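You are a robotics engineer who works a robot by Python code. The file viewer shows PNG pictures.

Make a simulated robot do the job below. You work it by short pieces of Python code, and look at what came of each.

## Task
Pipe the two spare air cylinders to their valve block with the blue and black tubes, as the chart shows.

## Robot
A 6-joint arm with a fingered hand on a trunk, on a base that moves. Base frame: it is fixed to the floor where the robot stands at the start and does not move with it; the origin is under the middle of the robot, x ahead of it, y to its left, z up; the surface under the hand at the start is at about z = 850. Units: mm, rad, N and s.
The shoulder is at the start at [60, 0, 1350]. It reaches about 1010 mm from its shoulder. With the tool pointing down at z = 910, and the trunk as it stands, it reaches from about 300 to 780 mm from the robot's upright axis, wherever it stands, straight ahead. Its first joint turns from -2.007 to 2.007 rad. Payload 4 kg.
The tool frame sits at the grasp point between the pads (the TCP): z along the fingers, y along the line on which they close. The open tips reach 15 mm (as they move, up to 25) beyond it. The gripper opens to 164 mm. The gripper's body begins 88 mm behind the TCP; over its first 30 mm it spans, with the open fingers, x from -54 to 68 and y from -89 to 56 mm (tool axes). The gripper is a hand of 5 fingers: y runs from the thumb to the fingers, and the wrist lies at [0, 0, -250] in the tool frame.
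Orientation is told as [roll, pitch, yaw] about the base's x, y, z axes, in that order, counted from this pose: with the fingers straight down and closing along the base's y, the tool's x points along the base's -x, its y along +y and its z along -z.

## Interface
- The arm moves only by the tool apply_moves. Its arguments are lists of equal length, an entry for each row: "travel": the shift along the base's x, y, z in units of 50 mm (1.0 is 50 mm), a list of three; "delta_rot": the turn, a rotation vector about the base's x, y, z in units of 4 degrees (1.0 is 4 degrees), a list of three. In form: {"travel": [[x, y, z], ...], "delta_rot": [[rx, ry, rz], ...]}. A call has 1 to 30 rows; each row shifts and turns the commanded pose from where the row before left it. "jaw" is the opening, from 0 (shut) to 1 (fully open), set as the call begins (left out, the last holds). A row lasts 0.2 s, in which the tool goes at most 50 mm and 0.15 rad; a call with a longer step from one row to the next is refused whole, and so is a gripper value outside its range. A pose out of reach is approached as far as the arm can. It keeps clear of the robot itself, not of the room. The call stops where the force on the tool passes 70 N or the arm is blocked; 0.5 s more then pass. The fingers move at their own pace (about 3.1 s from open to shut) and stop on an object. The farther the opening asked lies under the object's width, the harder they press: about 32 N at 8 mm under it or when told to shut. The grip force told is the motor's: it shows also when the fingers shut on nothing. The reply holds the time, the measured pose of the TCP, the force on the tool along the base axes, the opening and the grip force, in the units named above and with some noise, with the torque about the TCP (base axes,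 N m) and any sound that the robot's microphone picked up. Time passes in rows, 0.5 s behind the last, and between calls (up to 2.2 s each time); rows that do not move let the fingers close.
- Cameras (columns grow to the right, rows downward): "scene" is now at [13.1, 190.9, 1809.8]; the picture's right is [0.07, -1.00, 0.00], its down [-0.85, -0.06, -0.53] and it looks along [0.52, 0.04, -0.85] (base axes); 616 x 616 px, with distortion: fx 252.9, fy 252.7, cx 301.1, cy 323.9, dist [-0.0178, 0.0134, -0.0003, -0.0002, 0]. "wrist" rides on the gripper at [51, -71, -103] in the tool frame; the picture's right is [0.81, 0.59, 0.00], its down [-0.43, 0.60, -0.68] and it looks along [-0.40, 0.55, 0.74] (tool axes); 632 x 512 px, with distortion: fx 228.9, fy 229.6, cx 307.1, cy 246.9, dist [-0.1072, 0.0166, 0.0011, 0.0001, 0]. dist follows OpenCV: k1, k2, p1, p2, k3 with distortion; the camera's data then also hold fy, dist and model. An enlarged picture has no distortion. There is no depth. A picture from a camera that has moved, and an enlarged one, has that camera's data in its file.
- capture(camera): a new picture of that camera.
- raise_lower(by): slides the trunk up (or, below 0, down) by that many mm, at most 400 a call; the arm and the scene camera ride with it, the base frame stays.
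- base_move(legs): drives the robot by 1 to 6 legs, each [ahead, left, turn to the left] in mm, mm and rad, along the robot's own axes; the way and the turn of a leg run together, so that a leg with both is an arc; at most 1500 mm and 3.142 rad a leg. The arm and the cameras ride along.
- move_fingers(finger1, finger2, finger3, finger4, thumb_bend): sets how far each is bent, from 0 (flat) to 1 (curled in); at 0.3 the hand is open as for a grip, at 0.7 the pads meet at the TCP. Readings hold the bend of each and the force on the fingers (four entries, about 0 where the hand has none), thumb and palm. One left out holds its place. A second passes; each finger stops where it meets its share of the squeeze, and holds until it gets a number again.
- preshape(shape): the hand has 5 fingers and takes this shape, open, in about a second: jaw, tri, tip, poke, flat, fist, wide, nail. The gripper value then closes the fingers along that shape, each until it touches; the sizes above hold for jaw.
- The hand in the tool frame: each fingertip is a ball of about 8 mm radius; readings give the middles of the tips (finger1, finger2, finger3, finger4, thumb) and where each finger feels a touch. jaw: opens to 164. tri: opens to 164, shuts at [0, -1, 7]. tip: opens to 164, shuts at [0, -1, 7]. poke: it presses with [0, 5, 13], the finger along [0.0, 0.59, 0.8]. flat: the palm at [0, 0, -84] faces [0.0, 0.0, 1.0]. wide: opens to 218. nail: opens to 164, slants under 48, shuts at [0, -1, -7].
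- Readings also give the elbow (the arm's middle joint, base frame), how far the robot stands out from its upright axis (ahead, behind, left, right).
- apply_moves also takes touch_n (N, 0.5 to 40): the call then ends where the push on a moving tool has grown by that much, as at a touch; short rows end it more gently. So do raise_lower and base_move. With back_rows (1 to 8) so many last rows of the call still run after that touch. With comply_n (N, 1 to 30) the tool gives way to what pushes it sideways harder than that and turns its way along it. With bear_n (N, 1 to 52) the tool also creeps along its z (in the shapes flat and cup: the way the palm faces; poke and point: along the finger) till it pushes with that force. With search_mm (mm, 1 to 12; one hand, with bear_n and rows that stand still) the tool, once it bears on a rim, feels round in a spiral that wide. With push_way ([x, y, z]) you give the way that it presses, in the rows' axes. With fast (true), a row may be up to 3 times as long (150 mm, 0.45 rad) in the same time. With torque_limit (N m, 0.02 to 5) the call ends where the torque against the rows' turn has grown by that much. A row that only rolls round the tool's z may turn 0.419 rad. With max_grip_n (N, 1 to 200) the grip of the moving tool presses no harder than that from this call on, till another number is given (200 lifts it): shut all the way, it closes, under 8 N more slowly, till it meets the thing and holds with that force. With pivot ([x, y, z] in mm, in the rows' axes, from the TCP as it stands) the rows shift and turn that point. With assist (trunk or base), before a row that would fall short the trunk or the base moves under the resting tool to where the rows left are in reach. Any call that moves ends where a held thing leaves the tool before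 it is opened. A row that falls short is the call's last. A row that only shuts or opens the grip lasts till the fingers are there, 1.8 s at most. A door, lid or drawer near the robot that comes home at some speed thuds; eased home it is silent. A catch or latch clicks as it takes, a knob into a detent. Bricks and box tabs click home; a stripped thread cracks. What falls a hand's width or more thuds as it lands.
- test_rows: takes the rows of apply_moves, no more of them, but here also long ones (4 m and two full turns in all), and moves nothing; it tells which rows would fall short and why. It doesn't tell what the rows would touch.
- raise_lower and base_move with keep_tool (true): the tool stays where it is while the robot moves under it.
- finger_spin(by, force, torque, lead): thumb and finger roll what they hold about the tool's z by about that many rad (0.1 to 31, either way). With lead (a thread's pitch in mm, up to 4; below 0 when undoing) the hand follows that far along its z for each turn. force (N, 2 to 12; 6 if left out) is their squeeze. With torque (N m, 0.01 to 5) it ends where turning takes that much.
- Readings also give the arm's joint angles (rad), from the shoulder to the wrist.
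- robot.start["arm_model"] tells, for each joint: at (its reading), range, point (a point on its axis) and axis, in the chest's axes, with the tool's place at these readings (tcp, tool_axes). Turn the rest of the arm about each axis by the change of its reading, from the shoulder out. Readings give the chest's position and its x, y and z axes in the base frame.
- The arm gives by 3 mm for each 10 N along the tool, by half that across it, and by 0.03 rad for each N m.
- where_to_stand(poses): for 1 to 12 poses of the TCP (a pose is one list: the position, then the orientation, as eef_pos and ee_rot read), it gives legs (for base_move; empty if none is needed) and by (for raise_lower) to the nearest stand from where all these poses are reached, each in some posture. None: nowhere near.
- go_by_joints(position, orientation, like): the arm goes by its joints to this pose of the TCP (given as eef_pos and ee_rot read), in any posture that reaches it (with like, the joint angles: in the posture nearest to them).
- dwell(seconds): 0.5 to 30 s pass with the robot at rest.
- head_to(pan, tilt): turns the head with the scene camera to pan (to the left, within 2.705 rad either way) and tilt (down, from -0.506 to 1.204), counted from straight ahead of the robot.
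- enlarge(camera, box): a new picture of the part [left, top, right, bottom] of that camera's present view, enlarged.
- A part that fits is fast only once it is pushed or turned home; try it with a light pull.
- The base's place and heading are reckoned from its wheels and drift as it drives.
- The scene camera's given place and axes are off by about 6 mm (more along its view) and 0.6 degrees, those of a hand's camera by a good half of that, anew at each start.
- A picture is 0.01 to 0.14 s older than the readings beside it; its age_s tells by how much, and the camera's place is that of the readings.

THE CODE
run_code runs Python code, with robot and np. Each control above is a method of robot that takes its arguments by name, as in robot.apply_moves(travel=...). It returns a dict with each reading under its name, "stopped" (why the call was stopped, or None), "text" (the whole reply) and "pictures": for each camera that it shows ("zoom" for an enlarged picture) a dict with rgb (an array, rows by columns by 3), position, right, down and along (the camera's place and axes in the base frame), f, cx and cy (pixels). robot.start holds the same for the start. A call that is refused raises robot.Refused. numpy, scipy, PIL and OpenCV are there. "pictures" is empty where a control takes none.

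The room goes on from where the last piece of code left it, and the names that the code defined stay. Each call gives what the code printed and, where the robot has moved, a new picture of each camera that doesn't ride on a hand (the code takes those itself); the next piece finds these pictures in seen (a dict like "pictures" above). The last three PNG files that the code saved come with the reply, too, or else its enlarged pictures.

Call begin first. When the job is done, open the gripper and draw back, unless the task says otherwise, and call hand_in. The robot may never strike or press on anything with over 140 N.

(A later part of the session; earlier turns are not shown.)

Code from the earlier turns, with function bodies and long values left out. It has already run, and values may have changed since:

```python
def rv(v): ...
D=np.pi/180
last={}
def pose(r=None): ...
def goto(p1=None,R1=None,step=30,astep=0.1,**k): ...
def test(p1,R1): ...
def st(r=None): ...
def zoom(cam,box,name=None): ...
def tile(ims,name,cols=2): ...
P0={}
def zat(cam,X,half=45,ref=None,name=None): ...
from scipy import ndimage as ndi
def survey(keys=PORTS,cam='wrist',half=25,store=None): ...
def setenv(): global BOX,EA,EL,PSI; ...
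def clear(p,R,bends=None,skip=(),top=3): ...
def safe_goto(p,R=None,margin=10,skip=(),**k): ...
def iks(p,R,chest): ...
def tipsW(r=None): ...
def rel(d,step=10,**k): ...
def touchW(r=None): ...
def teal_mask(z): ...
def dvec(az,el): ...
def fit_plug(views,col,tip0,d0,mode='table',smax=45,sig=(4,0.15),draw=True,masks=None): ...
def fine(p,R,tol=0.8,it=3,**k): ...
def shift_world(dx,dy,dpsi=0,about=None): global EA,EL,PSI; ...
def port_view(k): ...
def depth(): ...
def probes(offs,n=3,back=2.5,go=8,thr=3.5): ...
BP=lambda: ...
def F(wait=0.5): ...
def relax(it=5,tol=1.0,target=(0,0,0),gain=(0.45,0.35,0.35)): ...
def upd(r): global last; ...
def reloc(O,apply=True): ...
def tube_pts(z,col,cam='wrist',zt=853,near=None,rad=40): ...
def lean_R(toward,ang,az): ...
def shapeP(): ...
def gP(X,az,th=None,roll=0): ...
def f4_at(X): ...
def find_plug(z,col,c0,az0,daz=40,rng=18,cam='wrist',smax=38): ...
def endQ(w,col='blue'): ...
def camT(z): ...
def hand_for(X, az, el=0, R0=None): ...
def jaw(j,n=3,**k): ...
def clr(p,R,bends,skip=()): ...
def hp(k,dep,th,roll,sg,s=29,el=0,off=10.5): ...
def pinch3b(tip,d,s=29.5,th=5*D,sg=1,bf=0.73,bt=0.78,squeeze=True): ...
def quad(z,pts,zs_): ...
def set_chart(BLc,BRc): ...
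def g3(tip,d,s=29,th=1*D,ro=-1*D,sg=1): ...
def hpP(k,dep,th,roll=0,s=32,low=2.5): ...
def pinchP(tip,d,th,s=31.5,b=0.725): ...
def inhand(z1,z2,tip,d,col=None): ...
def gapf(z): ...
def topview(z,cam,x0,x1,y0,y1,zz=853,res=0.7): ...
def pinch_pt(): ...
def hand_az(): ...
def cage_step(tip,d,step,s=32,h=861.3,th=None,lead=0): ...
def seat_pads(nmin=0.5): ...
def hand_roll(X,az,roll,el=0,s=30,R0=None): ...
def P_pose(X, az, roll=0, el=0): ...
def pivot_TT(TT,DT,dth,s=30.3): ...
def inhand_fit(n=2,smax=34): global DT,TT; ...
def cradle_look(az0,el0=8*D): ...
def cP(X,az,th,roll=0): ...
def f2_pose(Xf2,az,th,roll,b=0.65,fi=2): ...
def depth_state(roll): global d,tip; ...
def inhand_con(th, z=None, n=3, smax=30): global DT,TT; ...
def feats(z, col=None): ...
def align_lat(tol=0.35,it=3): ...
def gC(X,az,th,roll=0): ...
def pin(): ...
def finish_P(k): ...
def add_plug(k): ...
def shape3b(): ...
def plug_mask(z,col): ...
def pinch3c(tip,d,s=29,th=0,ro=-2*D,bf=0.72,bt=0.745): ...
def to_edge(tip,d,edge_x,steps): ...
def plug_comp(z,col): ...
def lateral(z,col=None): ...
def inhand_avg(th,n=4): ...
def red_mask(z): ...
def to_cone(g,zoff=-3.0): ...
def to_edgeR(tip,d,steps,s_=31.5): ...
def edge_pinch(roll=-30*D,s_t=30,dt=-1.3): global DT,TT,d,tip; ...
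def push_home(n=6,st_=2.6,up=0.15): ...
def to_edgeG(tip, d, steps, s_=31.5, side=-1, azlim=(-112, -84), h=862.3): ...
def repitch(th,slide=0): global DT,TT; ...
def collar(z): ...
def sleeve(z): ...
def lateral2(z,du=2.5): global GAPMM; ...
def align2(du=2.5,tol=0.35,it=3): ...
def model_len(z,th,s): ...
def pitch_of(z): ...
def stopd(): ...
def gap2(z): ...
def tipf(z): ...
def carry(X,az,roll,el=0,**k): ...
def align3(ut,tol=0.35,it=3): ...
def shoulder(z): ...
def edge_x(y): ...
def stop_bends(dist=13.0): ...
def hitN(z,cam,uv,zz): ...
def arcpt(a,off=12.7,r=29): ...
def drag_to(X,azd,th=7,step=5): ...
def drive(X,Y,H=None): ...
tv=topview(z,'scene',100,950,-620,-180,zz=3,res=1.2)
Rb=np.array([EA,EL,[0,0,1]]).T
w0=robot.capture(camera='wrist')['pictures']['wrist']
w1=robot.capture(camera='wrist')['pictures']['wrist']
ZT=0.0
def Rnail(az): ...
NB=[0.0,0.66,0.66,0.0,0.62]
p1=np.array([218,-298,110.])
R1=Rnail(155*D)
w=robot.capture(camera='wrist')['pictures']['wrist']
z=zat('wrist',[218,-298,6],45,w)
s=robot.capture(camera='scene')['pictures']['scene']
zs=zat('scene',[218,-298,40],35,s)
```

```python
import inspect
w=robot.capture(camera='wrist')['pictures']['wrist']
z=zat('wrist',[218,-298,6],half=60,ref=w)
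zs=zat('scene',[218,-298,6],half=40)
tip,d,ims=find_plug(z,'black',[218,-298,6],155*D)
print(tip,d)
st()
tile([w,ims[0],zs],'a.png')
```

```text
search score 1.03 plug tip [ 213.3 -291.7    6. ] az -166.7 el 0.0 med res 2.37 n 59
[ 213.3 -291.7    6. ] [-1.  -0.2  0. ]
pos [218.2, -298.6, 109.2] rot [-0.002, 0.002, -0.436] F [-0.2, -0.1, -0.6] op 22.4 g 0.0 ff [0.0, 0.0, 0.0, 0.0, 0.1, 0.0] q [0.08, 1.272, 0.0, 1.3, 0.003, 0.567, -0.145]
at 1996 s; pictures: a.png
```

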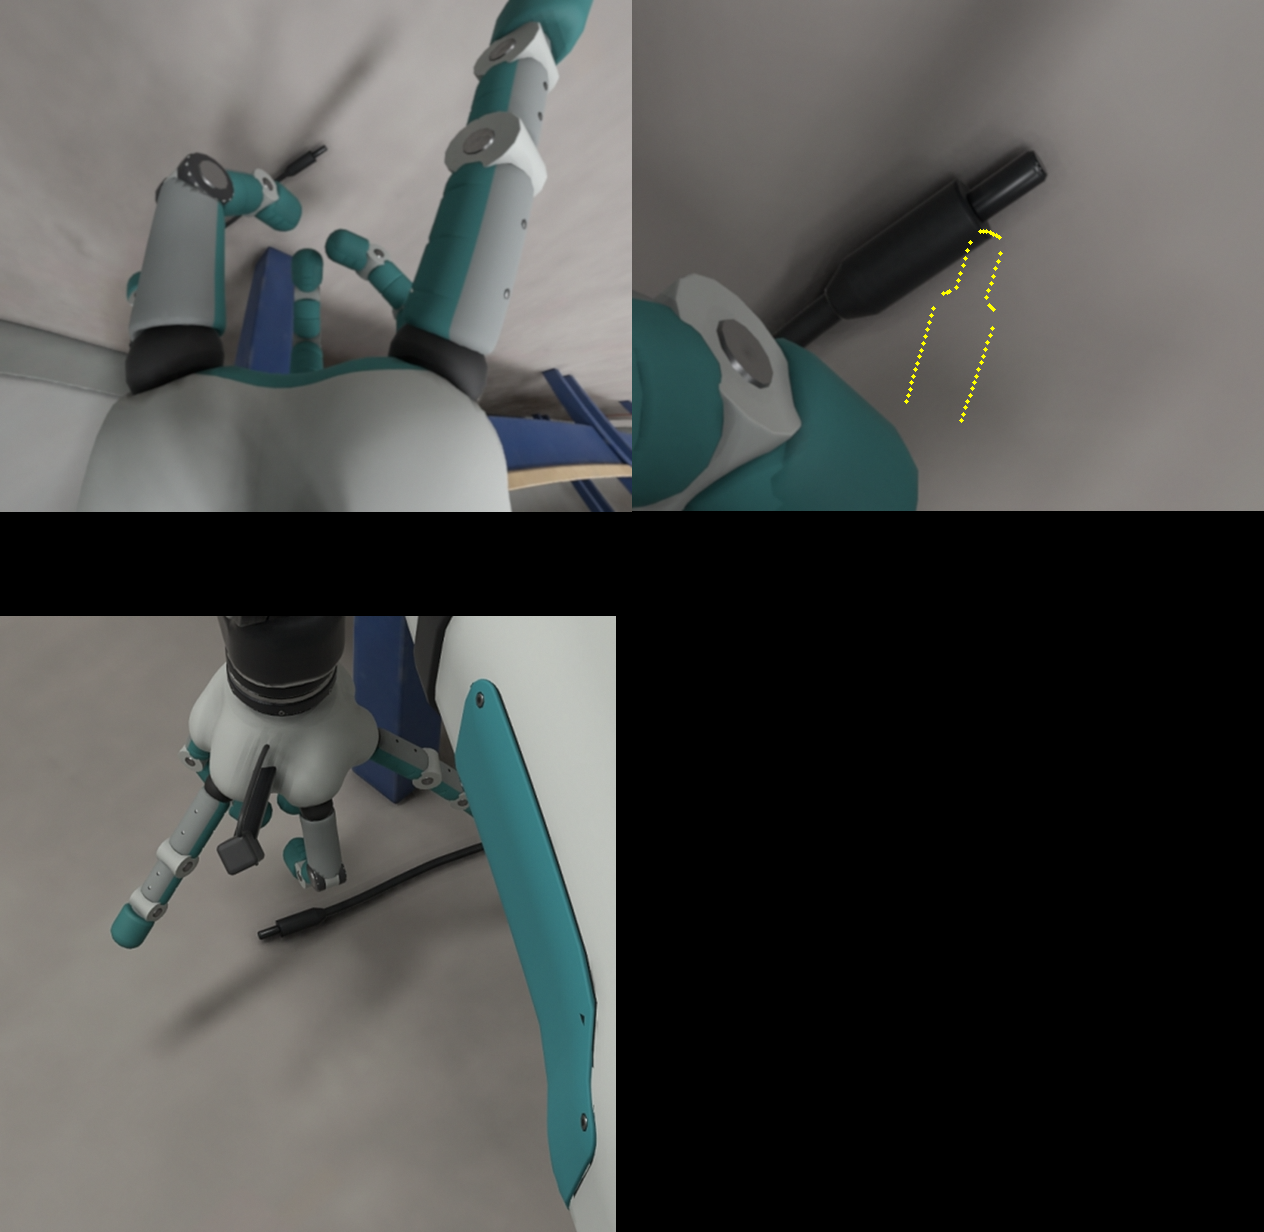

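```python
t0=hitN(z,'wrist',np.array([1038-632,163]),6); c0=hitN(z,'wrist',np.array([832-632,300]),6)
print(t0,c0,np.linalg.norm(t0-c0))
d0=(t0-c0)/np.linalg.norm(t0-c0)
g=np.asarray(z['rgb']).astype(float)
m=(g.max(2)<62)&~teal_mask(z)
m=ndi.binary_fill_holes(ndi.binary_closing(m,iterations=2))
tip,d,ims=fit_plug([(z,'wrist')],'black',t0,d0,masks=[m])
t1=hitN(zs,'scene',np.array([260,935-616]),6); c1=hitN(zs,'scene',np.array([329,913-616]),6); print(t1,c1)
tile([ims[0],np.dstack([m*255]*3)],'a.png')
```

```text
[ 197.5 -290.9    6. ] [ 238.3 -311.6    6. ] 45.7728189292639
plug tip [ 197.1 -291.7    6. ] az 148.4 el 0.0 med res 0.55 n 63
[ 196.5 -289.9    6. ] [ 238.7 -312.2    6. ]
at 1996 s; pictures: a.png
```

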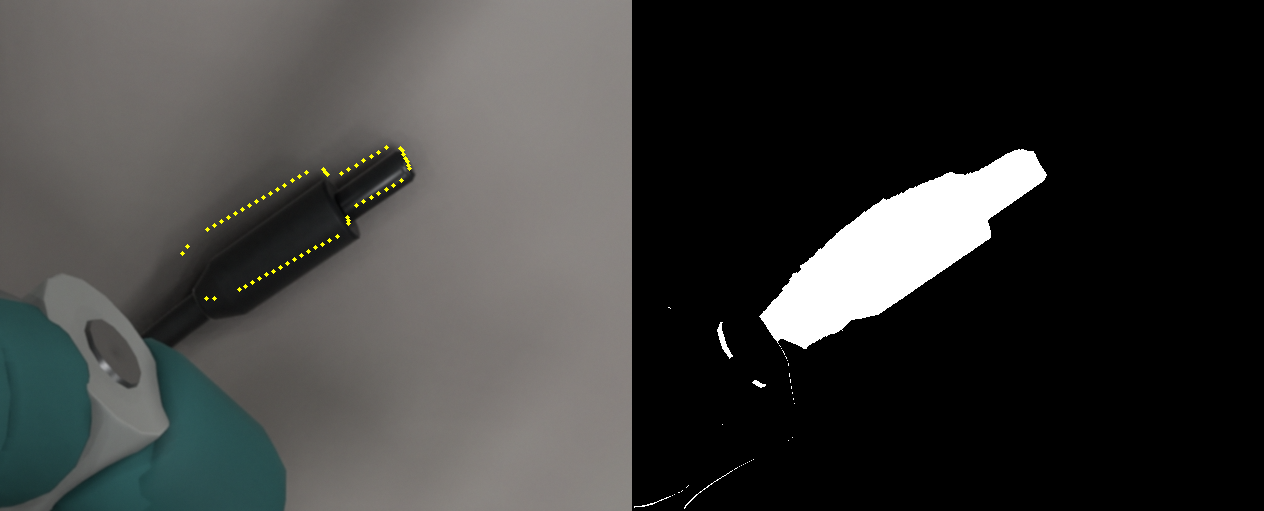

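```python
tip=np.array([197.3,-290.6,6]); d=dvec(152.8*D,0); Rn=Rnail(152.8*D)
mid=tip-d*27
p=mid-Rn@np.array([0,-2.5,0]); p[2]=24
goto(p,Rn,step=15,touch_n=4); st()
fine(p,Rn); st()
print(tipsW())
w=robot.capture(camera='wrist')['pictures']['wrist']
z=zat('wrist',mid,half=70,ref=w)
zs=zat('scene',mid,half=22)
tile([z,zs],'a.png')
```

```text
pos [222.0, -300.7, 23.6] rot [0.006, 0.004, -0.48] F [0.4, 0.5, -0.2] op 22.4 g 0.0 ff [0.0, 0.0, 0.0, 0.0, 0.0, 0.1] q [0.089, 1.497, 0.0, 1.098, 0.009, 0.543, -0.112] 
pos [222.5, -298.8, 24.5] rot [-0.007, 0.005, -0.474] F [0.0, 0.4, 0.9] op 22.4 g 0.0 ff [0.0, 0.0, 0.1, 0.0, 0.0, 0.0] q [0.089, 1.506, 0.0, 1.077, 0.009, 0.564, -0.12] 
[[ 105.  -280.7   36.4]
 [ 219.4 -281.    30.8]
 [ 239.6 -289.4   31.6]
 [ 306.9 -382.1   35. ]
 [ 213.5 -316.9   31.7]]
at 2003 s; pictures: scene, a.png
```

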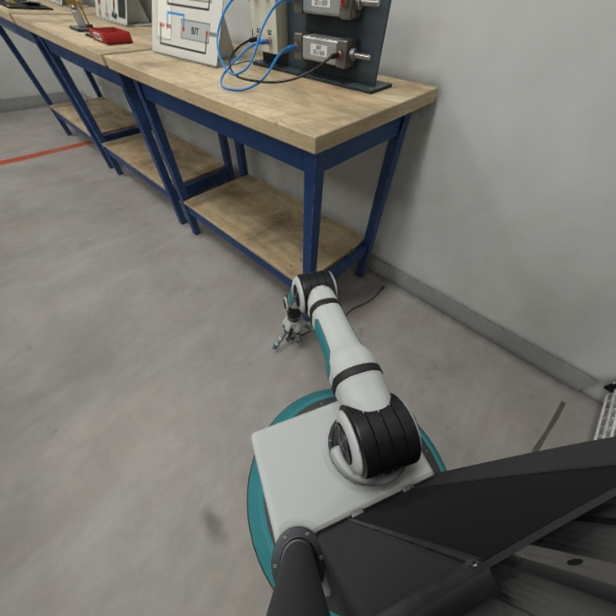

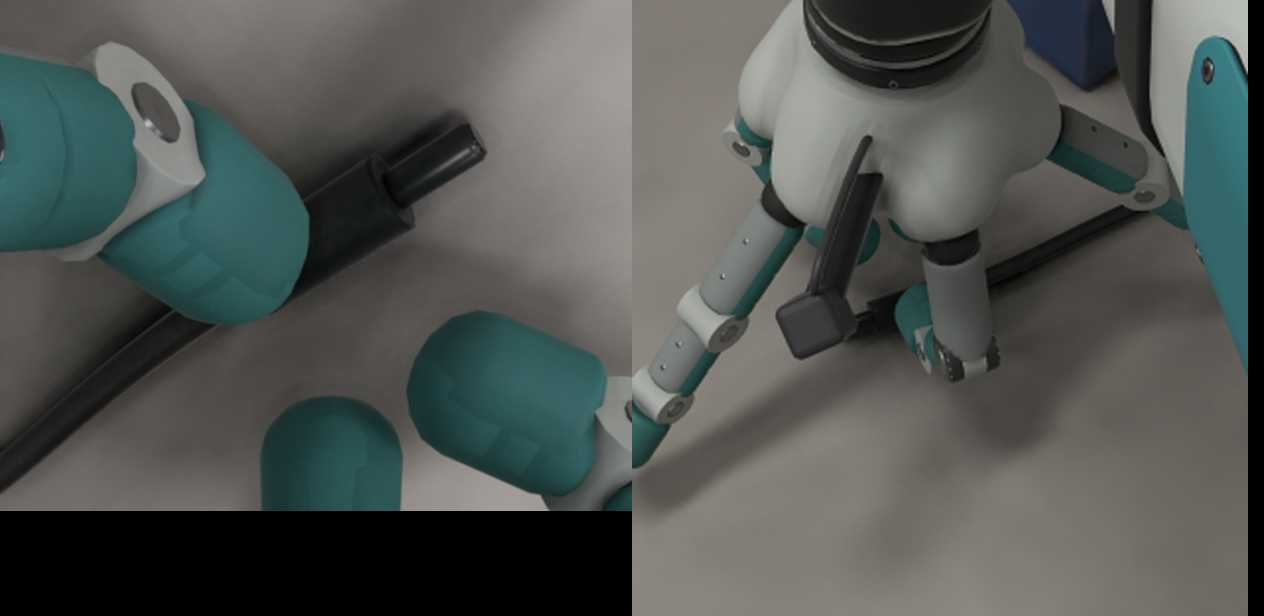

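```python
t0=hitN(z,'wrist',np.array([478,141]),6); c0=hitN(z,'wrist',np.array([175,327]),3)
s1=hitN(z,'wrist',np.array([393,190]),6)
print(t0,s1,c0)
dd=t0-s1; print(np.degrees(np.arctan2(dd[1],dd[0])))
mid=s1-d*13; print(mid)
p=mid-Rn@np.array([0,-2.5,0]); p[2]=12
p0,_=pose()
goto(p,Rn,step=4,touch_n=3); st()
r=rel([0,0,-16],step=1.5,touch_n=3); st(); print(tipsW()); print(touchW())
w=robot.capture(camera='wrist')['pictures']['wrist']
z=zat('wrist',mid,half=70,ref=w)
zs=zat('scene',mid,half=22)
tile([z,zs],'a.png')
```

```text
[ 197.  -290.3    6. ] [ 208.8 -296.8    6. ] [ 248.3 -314.5    3. ]
151.3364863425506
[ 220.4 -302.7    6. ]
pos [221.0, -302.3, 9.9] rot [-0.001, 0.0, -0.472] F [-0.2, -0.4, -0.4] op 22.4 g 0.0 ff [0.1, 0.0, 0.1, 0.1, 0.1, 0.0] q [0.087, 1.536, 0.0, 1.058, 0.003, 0.548, -0.113] 
pos [221.7, -302.3, -0.0] rot [0.001, 0.0, -0.472] F [0.1, -0.9, 0.2] op 23.1 g 0.0 ff [0.0, 0.0, 0.2, 0.1, 0.6, 0.1] q [0.087, 1.567, 0.0, 1.021, 0.003, 0.55, -0.113] stopped in row 10: the force on the tool changed by as much as was asked; the commanded pose now lies on the row's line, as far along as the tool got
[[ 104.  -284.5   11.1]
 [ 219.1 -283.     8.3]
 [ 238.7 -292.9    7.3]
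 [ 306.2 -385.5   10.8]
 [ 212.6 -320.5    7.1]]
[None, None, None, None, array([ 212.8, -319.3,   -0.1])]
at 2006 s; pictures: scene, a.png
```

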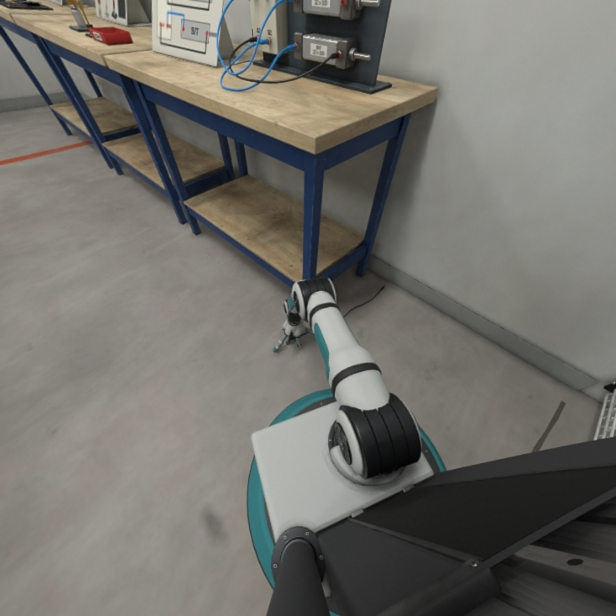

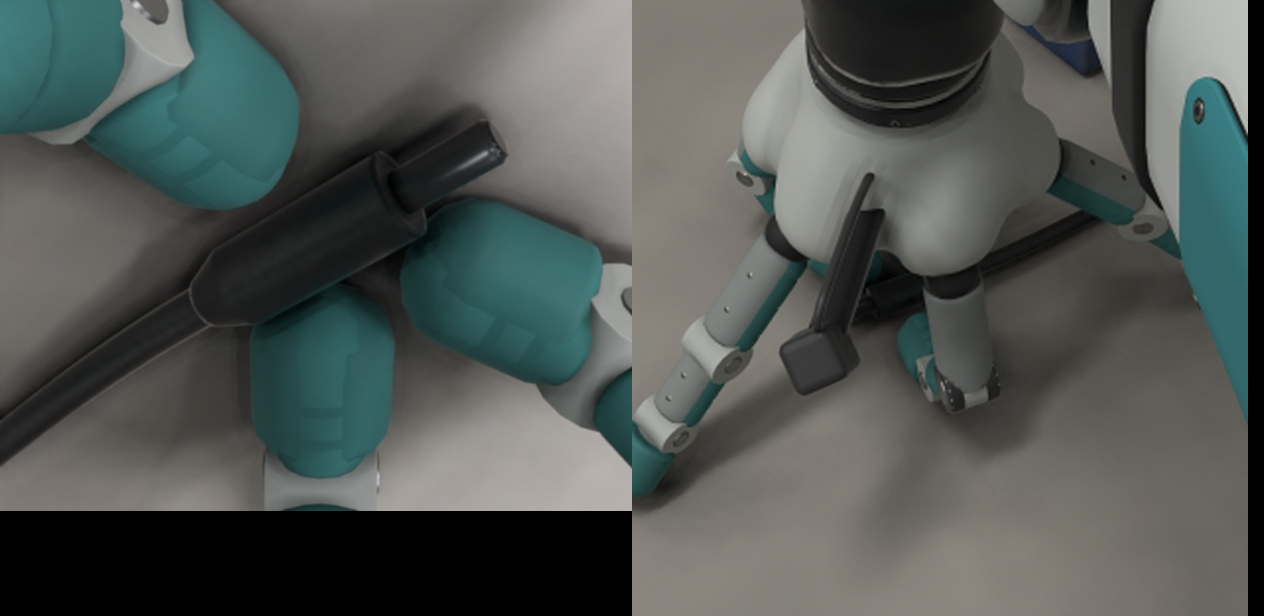

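```python
r=jaw(0,n=8,max_grip_n=6,bear_n=3); st()
w=robot.capture(camera='wrist')['pictures']['wrist']
ZN=[235,130,395,260]
z1=zoom('wrist',ZN)
r=rel([0,0,16],step=8); st(); print(last['fingertips'])
z2=zoom('wrist',ZN)
zs=zat('scene',mid,half=22)
tile([z1,z2,zs],'a.png')
```

```text
jaw 0 11.7 [0.11, 0.73, 0.73, 0.11, 0.62] [[107.3, -35.0, -6.0], [7.3, 11.4, -8.2], [-8.3, 11.2, -7.8], [-107.6, -33.3, -5.0], [0.3, -12.7, -8.1]] [2.4, 2.8, 2.7, 2.4, 4.8, 0.1] nail
pos [221.5, -302.4, 0.4] rot [-0.001, -0.001, -0.472] F [0.01, -0.26, 3.7] op 11.7 g 6.3 ff [2.4, 2.8, 2.7, 2.4, 4.8, 0.1] q [0.087, 1.567, 0.0, 1.023, 0.0, 0.552, -0.11] 
pos [220.8, -302.3, 16.6] rot [0.005, -0.002, -0.474] F [-0.3, -1.0, 0.1] op 11.7 g 5.9 ff [0.1, 2.7, 2.6, 0.1, 4.9, 0.0] q [0.087, 1.518, 0.0, 1.079, -0.002, 0.538, -0.108] 
[[96.9, -30.9, 2.7], [7.3, 11.4, -8.2], [-8.3, 11.2, -7.8], [-98.4, -30.8, 0.9], [0.3, -12.7, -8.1]]
at 2009 s; pictures: scene, a.png
```

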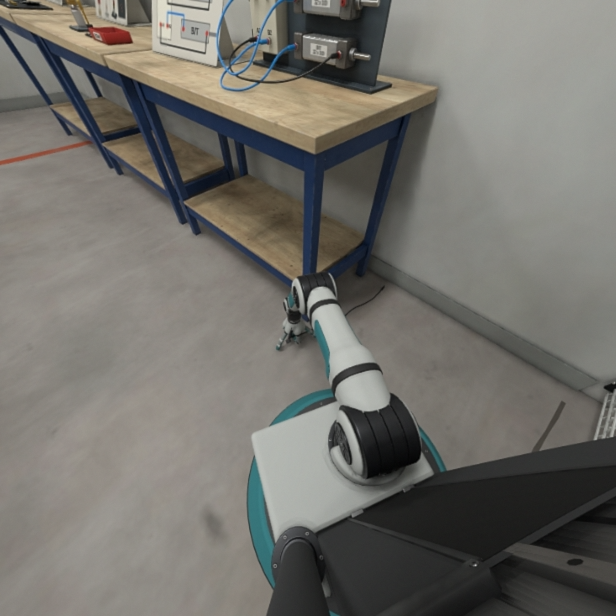

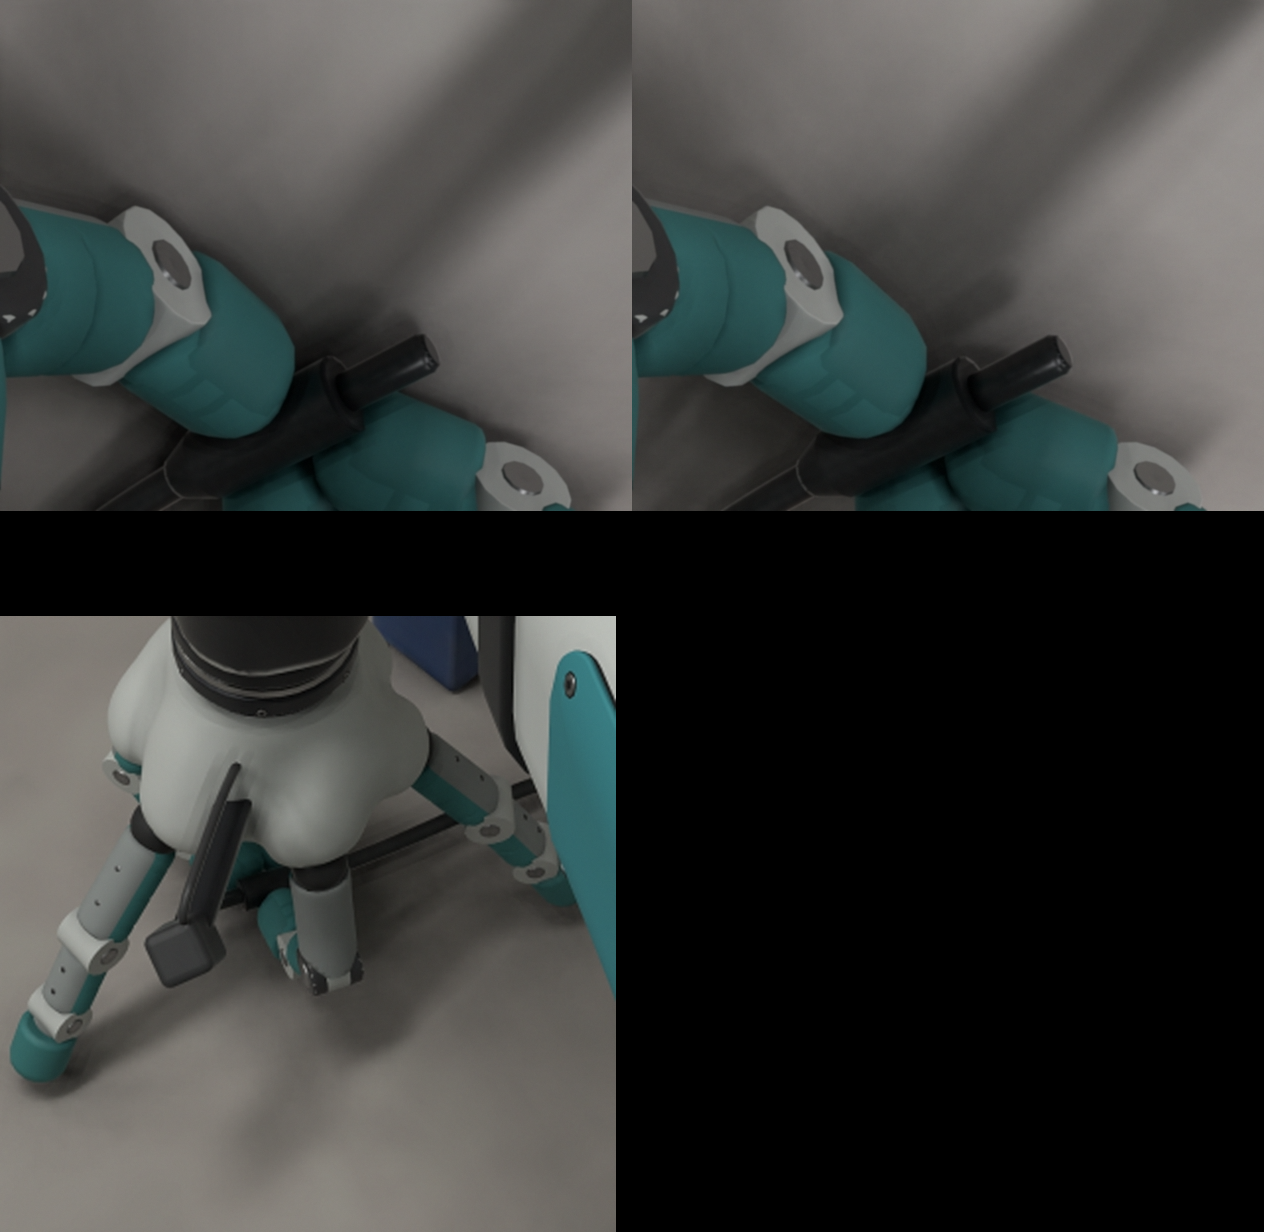

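```python
r=upd(robot.dwell(seconds=1.0)); st(); print(last['fingertips'],last['bend'])
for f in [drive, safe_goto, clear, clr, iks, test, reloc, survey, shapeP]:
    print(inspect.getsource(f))
print(BOX); print(P0); print({k:v for k,v in last.items() if k not in ('text','pictures')})
```

```text
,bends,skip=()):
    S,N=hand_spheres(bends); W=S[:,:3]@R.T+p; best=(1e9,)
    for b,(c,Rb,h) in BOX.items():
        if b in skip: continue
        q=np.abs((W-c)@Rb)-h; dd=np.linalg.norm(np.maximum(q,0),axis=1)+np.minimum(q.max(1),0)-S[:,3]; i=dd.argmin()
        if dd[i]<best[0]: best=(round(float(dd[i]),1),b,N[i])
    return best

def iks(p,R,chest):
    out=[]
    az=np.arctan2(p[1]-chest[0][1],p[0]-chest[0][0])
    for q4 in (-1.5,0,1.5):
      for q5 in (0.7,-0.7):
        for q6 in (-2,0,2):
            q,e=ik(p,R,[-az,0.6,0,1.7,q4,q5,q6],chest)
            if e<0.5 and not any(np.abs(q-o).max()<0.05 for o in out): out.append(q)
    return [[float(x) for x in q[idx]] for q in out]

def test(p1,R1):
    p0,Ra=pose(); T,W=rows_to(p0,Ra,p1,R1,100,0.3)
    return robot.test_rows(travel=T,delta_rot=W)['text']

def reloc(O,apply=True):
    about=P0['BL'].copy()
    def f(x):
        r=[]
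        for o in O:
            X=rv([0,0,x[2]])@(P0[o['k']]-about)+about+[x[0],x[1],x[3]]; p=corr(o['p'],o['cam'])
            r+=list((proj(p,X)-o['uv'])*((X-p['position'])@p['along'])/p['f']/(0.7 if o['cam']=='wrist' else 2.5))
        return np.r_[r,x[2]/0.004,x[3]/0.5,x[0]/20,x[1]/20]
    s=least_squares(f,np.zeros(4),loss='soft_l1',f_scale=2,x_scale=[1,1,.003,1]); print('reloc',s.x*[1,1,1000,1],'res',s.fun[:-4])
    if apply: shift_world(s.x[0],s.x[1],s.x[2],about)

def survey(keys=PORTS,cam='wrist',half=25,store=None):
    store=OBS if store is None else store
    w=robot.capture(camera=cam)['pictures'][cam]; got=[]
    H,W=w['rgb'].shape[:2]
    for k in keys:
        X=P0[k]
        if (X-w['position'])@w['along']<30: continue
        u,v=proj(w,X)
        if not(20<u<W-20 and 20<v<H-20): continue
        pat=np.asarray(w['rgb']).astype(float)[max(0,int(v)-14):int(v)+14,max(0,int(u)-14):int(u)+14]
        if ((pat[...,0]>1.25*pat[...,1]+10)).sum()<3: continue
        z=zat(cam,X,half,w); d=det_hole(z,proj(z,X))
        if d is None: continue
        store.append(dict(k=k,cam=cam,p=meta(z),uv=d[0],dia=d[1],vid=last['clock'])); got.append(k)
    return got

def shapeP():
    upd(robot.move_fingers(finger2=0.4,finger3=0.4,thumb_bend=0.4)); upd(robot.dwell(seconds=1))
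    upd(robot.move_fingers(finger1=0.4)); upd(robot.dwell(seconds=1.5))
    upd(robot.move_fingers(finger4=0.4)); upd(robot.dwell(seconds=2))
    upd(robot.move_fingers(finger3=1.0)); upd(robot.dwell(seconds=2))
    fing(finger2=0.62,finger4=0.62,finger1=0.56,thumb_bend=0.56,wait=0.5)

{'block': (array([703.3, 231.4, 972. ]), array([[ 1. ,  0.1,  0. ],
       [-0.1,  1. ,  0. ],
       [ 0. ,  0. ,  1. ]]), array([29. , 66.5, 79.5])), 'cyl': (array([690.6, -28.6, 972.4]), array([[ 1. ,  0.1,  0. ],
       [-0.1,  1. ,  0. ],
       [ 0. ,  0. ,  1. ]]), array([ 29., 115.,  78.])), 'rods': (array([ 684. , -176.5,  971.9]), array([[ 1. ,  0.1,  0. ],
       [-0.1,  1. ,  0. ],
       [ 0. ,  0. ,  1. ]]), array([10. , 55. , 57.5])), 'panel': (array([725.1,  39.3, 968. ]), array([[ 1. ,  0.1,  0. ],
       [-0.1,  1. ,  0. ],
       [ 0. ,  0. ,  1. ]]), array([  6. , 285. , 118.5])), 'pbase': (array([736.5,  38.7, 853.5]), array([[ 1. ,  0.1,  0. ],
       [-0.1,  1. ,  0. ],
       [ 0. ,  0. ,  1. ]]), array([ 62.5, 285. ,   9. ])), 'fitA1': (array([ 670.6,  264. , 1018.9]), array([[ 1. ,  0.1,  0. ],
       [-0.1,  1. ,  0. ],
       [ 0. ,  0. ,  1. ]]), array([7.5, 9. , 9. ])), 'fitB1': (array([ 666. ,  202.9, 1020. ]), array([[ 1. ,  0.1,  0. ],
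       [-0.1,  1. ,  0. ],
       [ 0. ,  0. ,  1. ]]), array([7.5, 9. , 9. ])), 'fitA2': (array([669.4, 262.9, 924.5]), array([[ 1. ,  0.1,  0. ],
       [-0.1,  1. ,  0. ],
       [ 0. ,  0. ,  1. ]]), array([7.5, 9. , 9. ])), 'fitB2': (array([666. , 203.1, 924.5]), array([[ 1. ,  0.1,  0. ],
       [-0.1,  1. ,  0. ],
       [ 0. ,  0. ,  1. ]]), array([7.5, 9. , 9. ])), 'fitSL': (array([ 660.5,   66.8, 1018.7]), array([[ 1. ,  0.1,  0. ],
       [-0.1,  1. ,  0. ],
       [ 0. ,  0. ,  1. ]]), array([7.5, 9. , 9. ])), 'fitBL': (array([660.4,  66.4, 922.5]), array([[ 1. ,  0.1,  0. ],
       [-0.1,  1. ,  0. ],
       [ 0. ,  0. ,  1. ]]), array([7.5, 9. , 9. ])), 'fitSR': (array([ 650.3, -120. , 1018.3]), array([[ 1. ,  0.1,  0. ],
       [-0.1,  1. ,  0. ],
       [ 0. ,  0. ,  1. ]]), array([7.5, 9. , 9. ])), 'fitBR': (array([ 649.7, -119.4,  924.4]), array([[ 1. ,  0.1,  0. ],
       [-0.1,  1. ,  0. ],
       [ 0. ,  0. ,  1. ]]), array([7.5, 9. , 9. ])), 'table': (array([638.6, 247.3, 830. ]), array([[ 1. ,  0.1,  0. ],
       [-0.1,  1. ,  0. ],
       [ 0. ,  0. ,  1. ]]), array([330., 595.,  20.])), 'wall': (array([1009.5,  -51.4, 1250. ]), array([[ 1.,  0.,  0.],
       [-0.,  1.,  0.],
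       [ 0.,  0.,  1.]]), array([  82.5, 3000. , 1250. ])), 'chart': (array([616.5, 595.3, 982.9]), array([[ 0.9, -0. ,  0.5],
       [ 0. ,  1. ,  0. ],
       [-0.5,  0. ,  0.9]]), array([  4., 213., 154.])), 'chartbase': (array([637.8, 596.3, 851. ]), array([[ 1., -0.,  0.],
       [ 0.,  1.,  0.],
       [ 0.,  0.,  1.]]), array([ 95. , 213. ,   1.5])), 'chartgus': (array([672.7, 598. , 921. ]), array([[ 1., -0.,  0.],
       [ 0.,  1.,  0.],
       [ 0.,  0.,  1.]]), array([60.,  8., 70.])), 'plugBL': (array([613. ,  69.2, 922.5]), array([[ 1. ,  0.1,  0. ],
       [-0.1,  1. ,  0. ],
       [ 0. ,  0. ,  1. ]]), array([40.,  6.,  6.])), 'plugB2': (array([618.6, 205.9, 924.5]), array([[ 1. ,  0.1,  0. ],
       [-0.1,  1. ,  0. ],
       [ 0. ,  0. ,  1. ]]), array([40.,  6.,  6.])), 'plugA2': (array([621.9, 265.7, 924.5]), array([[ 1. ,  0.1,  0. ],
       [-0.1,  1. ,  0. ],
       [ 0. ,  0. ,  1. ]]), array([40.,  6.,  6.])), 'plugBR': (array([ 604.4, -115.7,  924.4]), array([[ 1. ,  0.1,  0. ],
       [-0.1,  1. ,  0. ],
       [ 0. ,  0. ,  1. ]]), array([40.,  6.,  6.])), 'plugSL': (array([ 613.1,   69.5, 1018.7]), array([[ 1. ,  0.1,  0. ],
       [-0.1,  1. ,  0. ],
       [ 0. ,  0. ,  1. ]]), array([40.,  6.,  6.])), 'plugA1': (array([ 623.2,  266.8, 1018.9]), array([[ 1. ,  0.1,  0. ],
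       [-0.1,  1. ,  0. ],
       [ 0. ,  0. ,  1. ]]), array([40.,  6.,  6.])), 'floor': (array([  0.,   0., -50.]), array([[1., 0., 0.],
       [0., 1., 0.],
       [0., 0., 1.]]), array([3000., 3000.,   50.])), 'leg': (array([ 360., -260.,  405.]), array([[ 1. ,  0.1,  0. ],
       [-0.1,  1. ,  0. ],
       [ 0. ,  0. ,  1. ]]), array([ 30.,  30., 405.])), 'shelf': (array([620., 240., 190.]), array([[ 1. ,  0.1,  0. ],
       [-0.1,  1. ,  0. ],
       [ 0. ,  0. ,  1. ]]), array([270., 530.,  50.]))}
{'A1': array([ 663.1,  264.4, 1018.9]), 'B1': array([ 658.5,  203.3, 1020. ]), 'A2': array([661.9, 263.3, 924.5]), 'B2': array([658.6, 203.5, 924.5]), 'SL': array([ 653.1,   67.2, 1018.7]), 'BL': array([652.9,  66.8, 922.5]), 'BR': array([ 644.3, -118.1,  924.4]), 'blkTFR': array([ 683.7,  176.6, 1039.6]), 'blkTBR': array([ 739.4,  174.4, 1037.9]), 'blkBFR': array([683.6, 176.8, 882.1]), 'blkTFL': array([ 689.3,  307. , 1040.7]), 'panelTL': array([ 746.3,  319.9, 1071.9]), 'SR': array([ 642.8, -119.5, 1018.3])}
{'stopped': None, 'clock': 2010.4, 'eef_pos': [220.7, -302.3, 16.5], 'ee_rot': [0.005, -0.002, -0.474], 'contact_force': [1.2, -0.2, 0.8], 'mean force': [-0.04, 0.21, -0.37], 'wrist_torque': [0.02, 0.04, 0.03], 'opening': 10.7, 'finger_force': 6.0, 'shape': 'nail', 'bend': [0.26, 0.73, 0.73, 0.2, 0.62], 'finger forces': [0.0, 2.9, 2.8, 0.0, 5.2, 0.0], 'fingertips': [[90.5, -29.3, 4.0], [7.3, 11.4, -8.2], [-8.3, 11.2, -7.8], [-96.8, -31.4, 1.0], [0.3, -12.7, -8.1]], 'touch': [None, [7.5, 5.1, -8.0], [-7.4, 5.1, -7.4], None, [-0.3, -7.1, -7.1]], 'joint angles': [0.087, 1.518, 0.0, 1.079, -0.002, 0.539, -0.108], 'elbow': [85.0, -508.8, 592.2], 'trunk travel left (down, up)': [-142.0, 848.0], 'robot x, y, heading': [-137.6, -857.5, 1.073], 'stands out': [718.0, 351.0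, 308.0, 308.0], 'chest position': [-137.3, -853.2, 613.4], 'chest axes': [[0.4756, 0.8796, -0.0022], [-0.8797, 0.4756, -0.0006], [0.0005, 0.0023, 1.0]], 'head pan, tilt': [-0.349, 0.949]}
at 2010 s; pictures: scene
```

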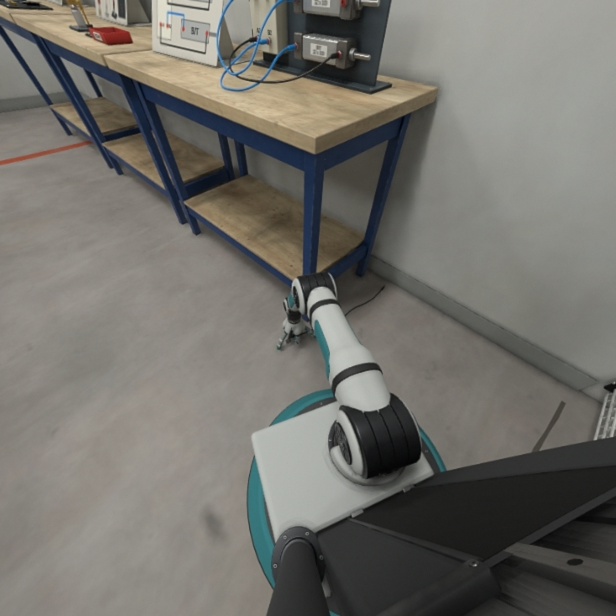

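```python
for i in range(3):
    r=upd(robot.dwell(seconds=1.5)); print(last['bend'],last['finger forces'],last['fingertips'],last['opening'])
z2=zoom('wrist',ZN)
w=robot.capture(camera='wrist')['pictures']['wrist']
tile([z2,w],'a.png')
```

```text
[0.27, 0.73, 0.73, 0.2, 0.62] [0.0, 2.9, 2.8, 0.1, 5.1, 0.0] [[88.9, -28.6, 5.3], [7.3, 11.4, -8.2], [-8.3, 11.2, -7.8], [-96.8, -31.4, 1.0], [0.3, -12.7, -8.1]] 10.7
[0.27, 0.73, 0.73, 0.2, 0.62] [0.1, 2.9, 2.8, 0.1, 5.2, 0.0] [[88.9, -28.6, 5.3], [7.3, 11.4, -8.2], [-8.3, 11.2, -7.8], [-96.8, -31.4, 1.0], [0.3, -12.7, -8.1]] 10.7
[0.27, 0.73, 0.73, 0.2, 0.62] [0.0, 2.9, 2.7, 0.0, 5.2, 0.1] [[88.9, -28.6, 5.3], [7.3, 11.4, -8.2], [-8.3, 11.2, -7.8], [-96.8, -31.4, 1.0], [0.3, -12.7, -8.1]] 10.7
at 2015 s; pictures: scene, a.png
```

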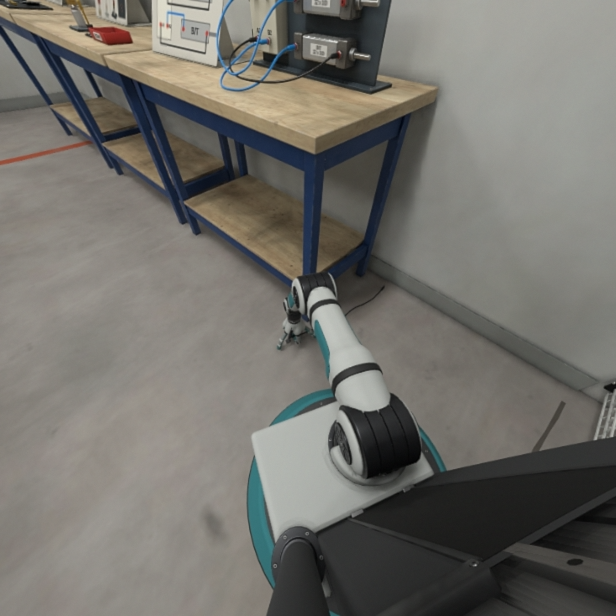

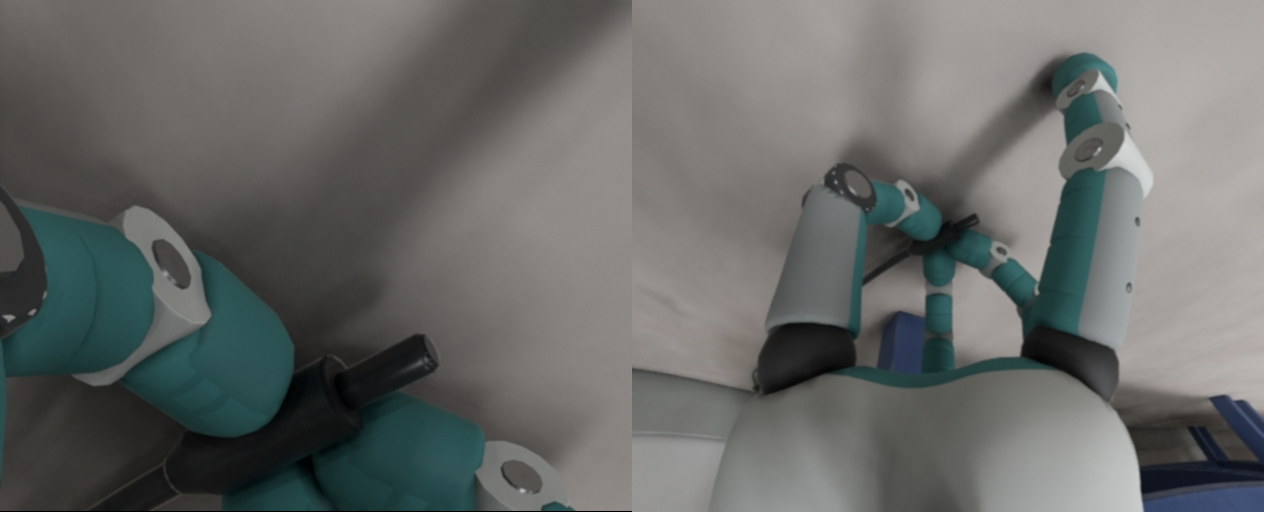

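```python
def held():
    f=last['finger forces']; print('held',last['opening'],f,last['fingertips'][1],last['fingertips'][2],last['fingertips'][4],last['eef_pos'],last['stopped'] or '')
    return last['opening']>8 and f[4]>2
rel([0,0,64],step=8); ok=held()
if ok:
    print(test(np.array([120,-390,120.]),Rn))
    goto(np.array([120,-390,120.]),Rn,step=10); ok=held()
z2=zoom('wrist',ZN)
s=robot.capture(camera='scene')['pictures']['scene']
zs=zoom('scene',[230,230,430,430])
tile([z2,zs],'a.png')
```

```text
held 11.4 [0.0, 2.7, 2.9, 0.1, 5.2, 0.1] [7.3, 11.4, -8.2] [-8.3, 11.2, -7.8] [0.3, -12.7, -8.1] [222.1, -301.1, 81.3] 
every row is in reach
fingertips at the last pose, as now bent (base frame): [[27.0, -376.0, 114.0], [118.0, -378.0, 127.0], [131.0, -385.0, 127.0], [191.0, -463.0, 117.0], [113.0, -402.0, 127.0]]
held 11.6 [0.0, 2.9, 2.7, 0.0, 5.3, 0.1] [8.1, 11.6, -8.2] [-6.7, 10.8, -8.5] [0.3, -12.7, -8.1] [117.6, -390.5, 118.9]
at 2020 s; pictures: scene, a.png
```

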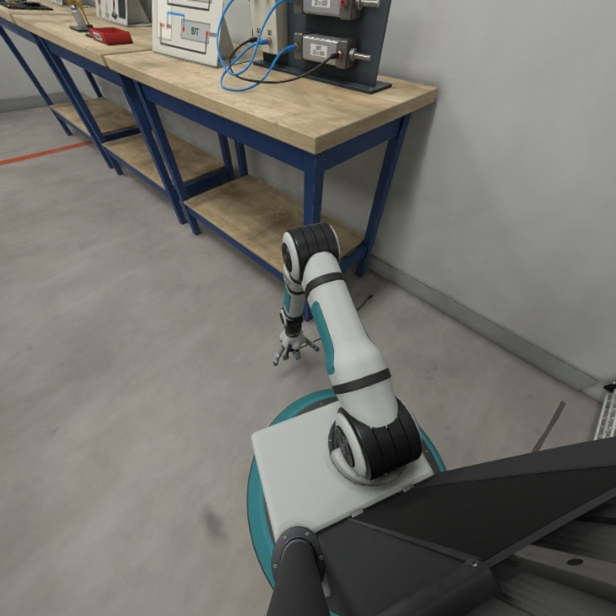

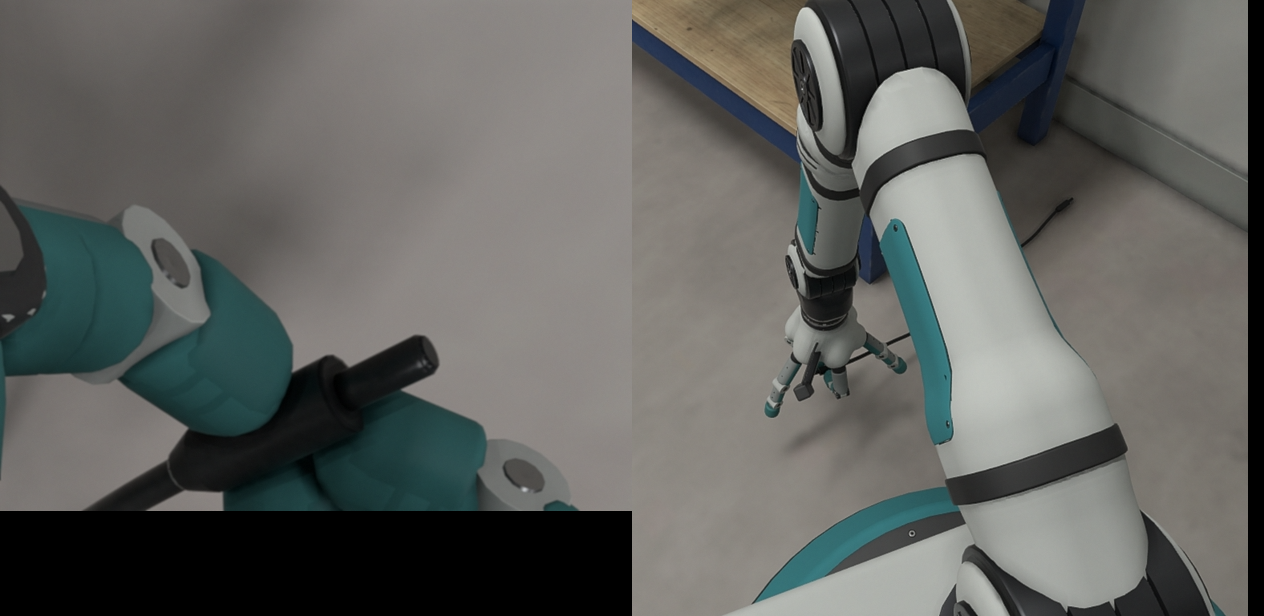

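```python
ims=[]
for i in range(2):
    upd(robot.raise_lower(by=150,touch_n=8)); ok=held(); ims.append(zoom('wrist',ZN))
    if not ok: break
zs=zoom('scene',[230,230,430,430])
tile(ims+[zs],'a.png')
```

```text
held 11.5 [0.0, 2.7, 2.7, 0.0, 5.3, 0.0] [8.1, 11.6, -8.2] [-8.1, 11.3, -8.7] [0.3, -12.7, -8.1] [120.1, -390.0, 268.9] 
held 10.5 [0.0, 3.2, 2.8, 0.0, 5.3, 0.0] [6.3, 10.8, -7.6] [-8.1, 9.9, -6.7] [0.3, -12.7, -8.1] [119.4, -390.0, 419.7]
at 2040 s; pictures: scene, a.png
```

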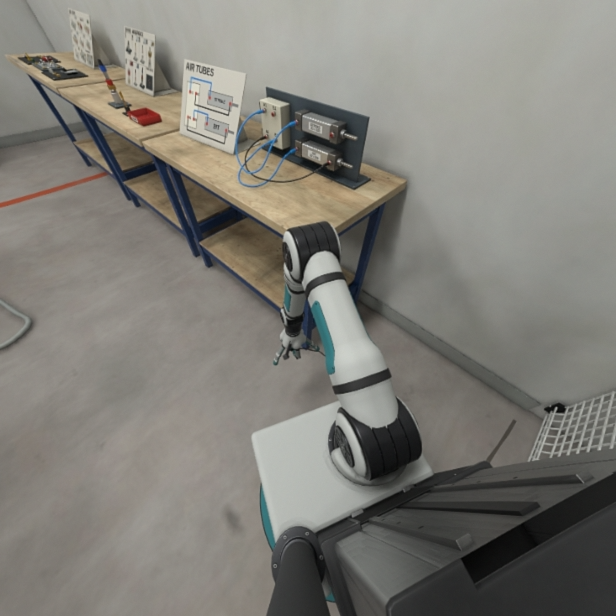

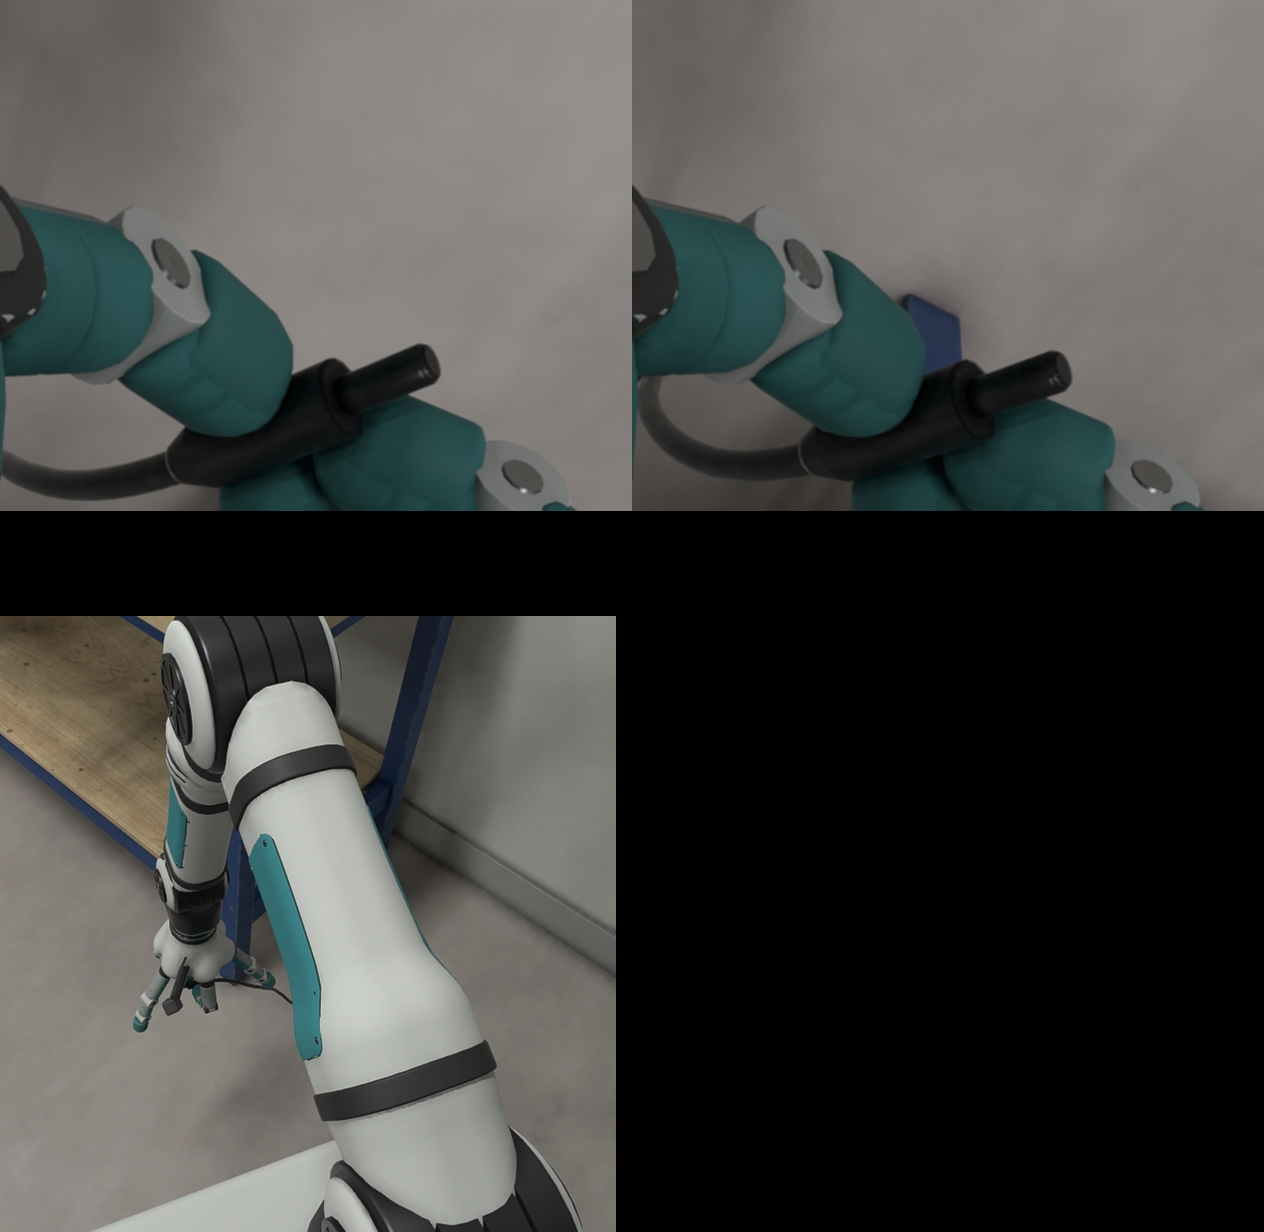

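```python
def Rnp(az,pit):
    R=Rnail(az); return R@rv([0,pit,0])
R1=Rnp(140*D,50*D); print(R1[:,0],R1[:,2])
p1=np.array([30,-330,420.])
print(test(p1,R1))
ch=(np.array(last['chest position']),np.array(last['chest axes']))
print('wrist',p1+R1@[0,0,-250])
```

```text
[-0.5  0.4  0.8] [-0.6  0.5 -0.6]
every row is in reach
fingertips at the last pose, as now bent (base frame): [[-36.0, -314.0, 484.0], [38.0, -323.0, 430.0], [44.0, -330.0, 418.0], [56.0, -393.0, 344.0], [26.0, -345.0, 424.0]]
wrist [ 176.7 -453.1  580.7]
at 2040 s; pictures: scene
```

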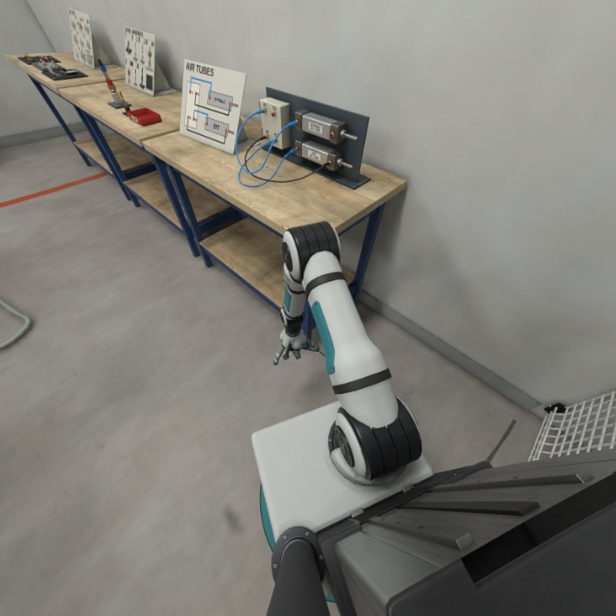

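```python
goto(p1,R1,step=6,astep=0.035); st(); held()
z2=zoom('wrist',ZN)
zs=zoom('scene',[200,230,400,430])
tile([z2,zs],'a.png')
```

```text
pos [30.6, -330.9, 419.1] rot [-0.003, 0.871, -0.693] F [0.5, 0.3, 0.6] op 10.9 g 5.8 ff [0.1, 2.9, 2.7, 0.0, 5.2, 0.1] q [0.192, 1.283, 0.0, 1.7, 1.442, 0.881, -1.365] 
held 10.9 [0.1, 2.9, 2.7, 0.0, 5.2, 0.1] [7.7, 9.9, -7.7] [-7.4, 10.4, -7.7] [0.1, -12.8, -6.3] [30.6, -330.9, 419.1]
at 2046 s; pictures: scene, a.png
```

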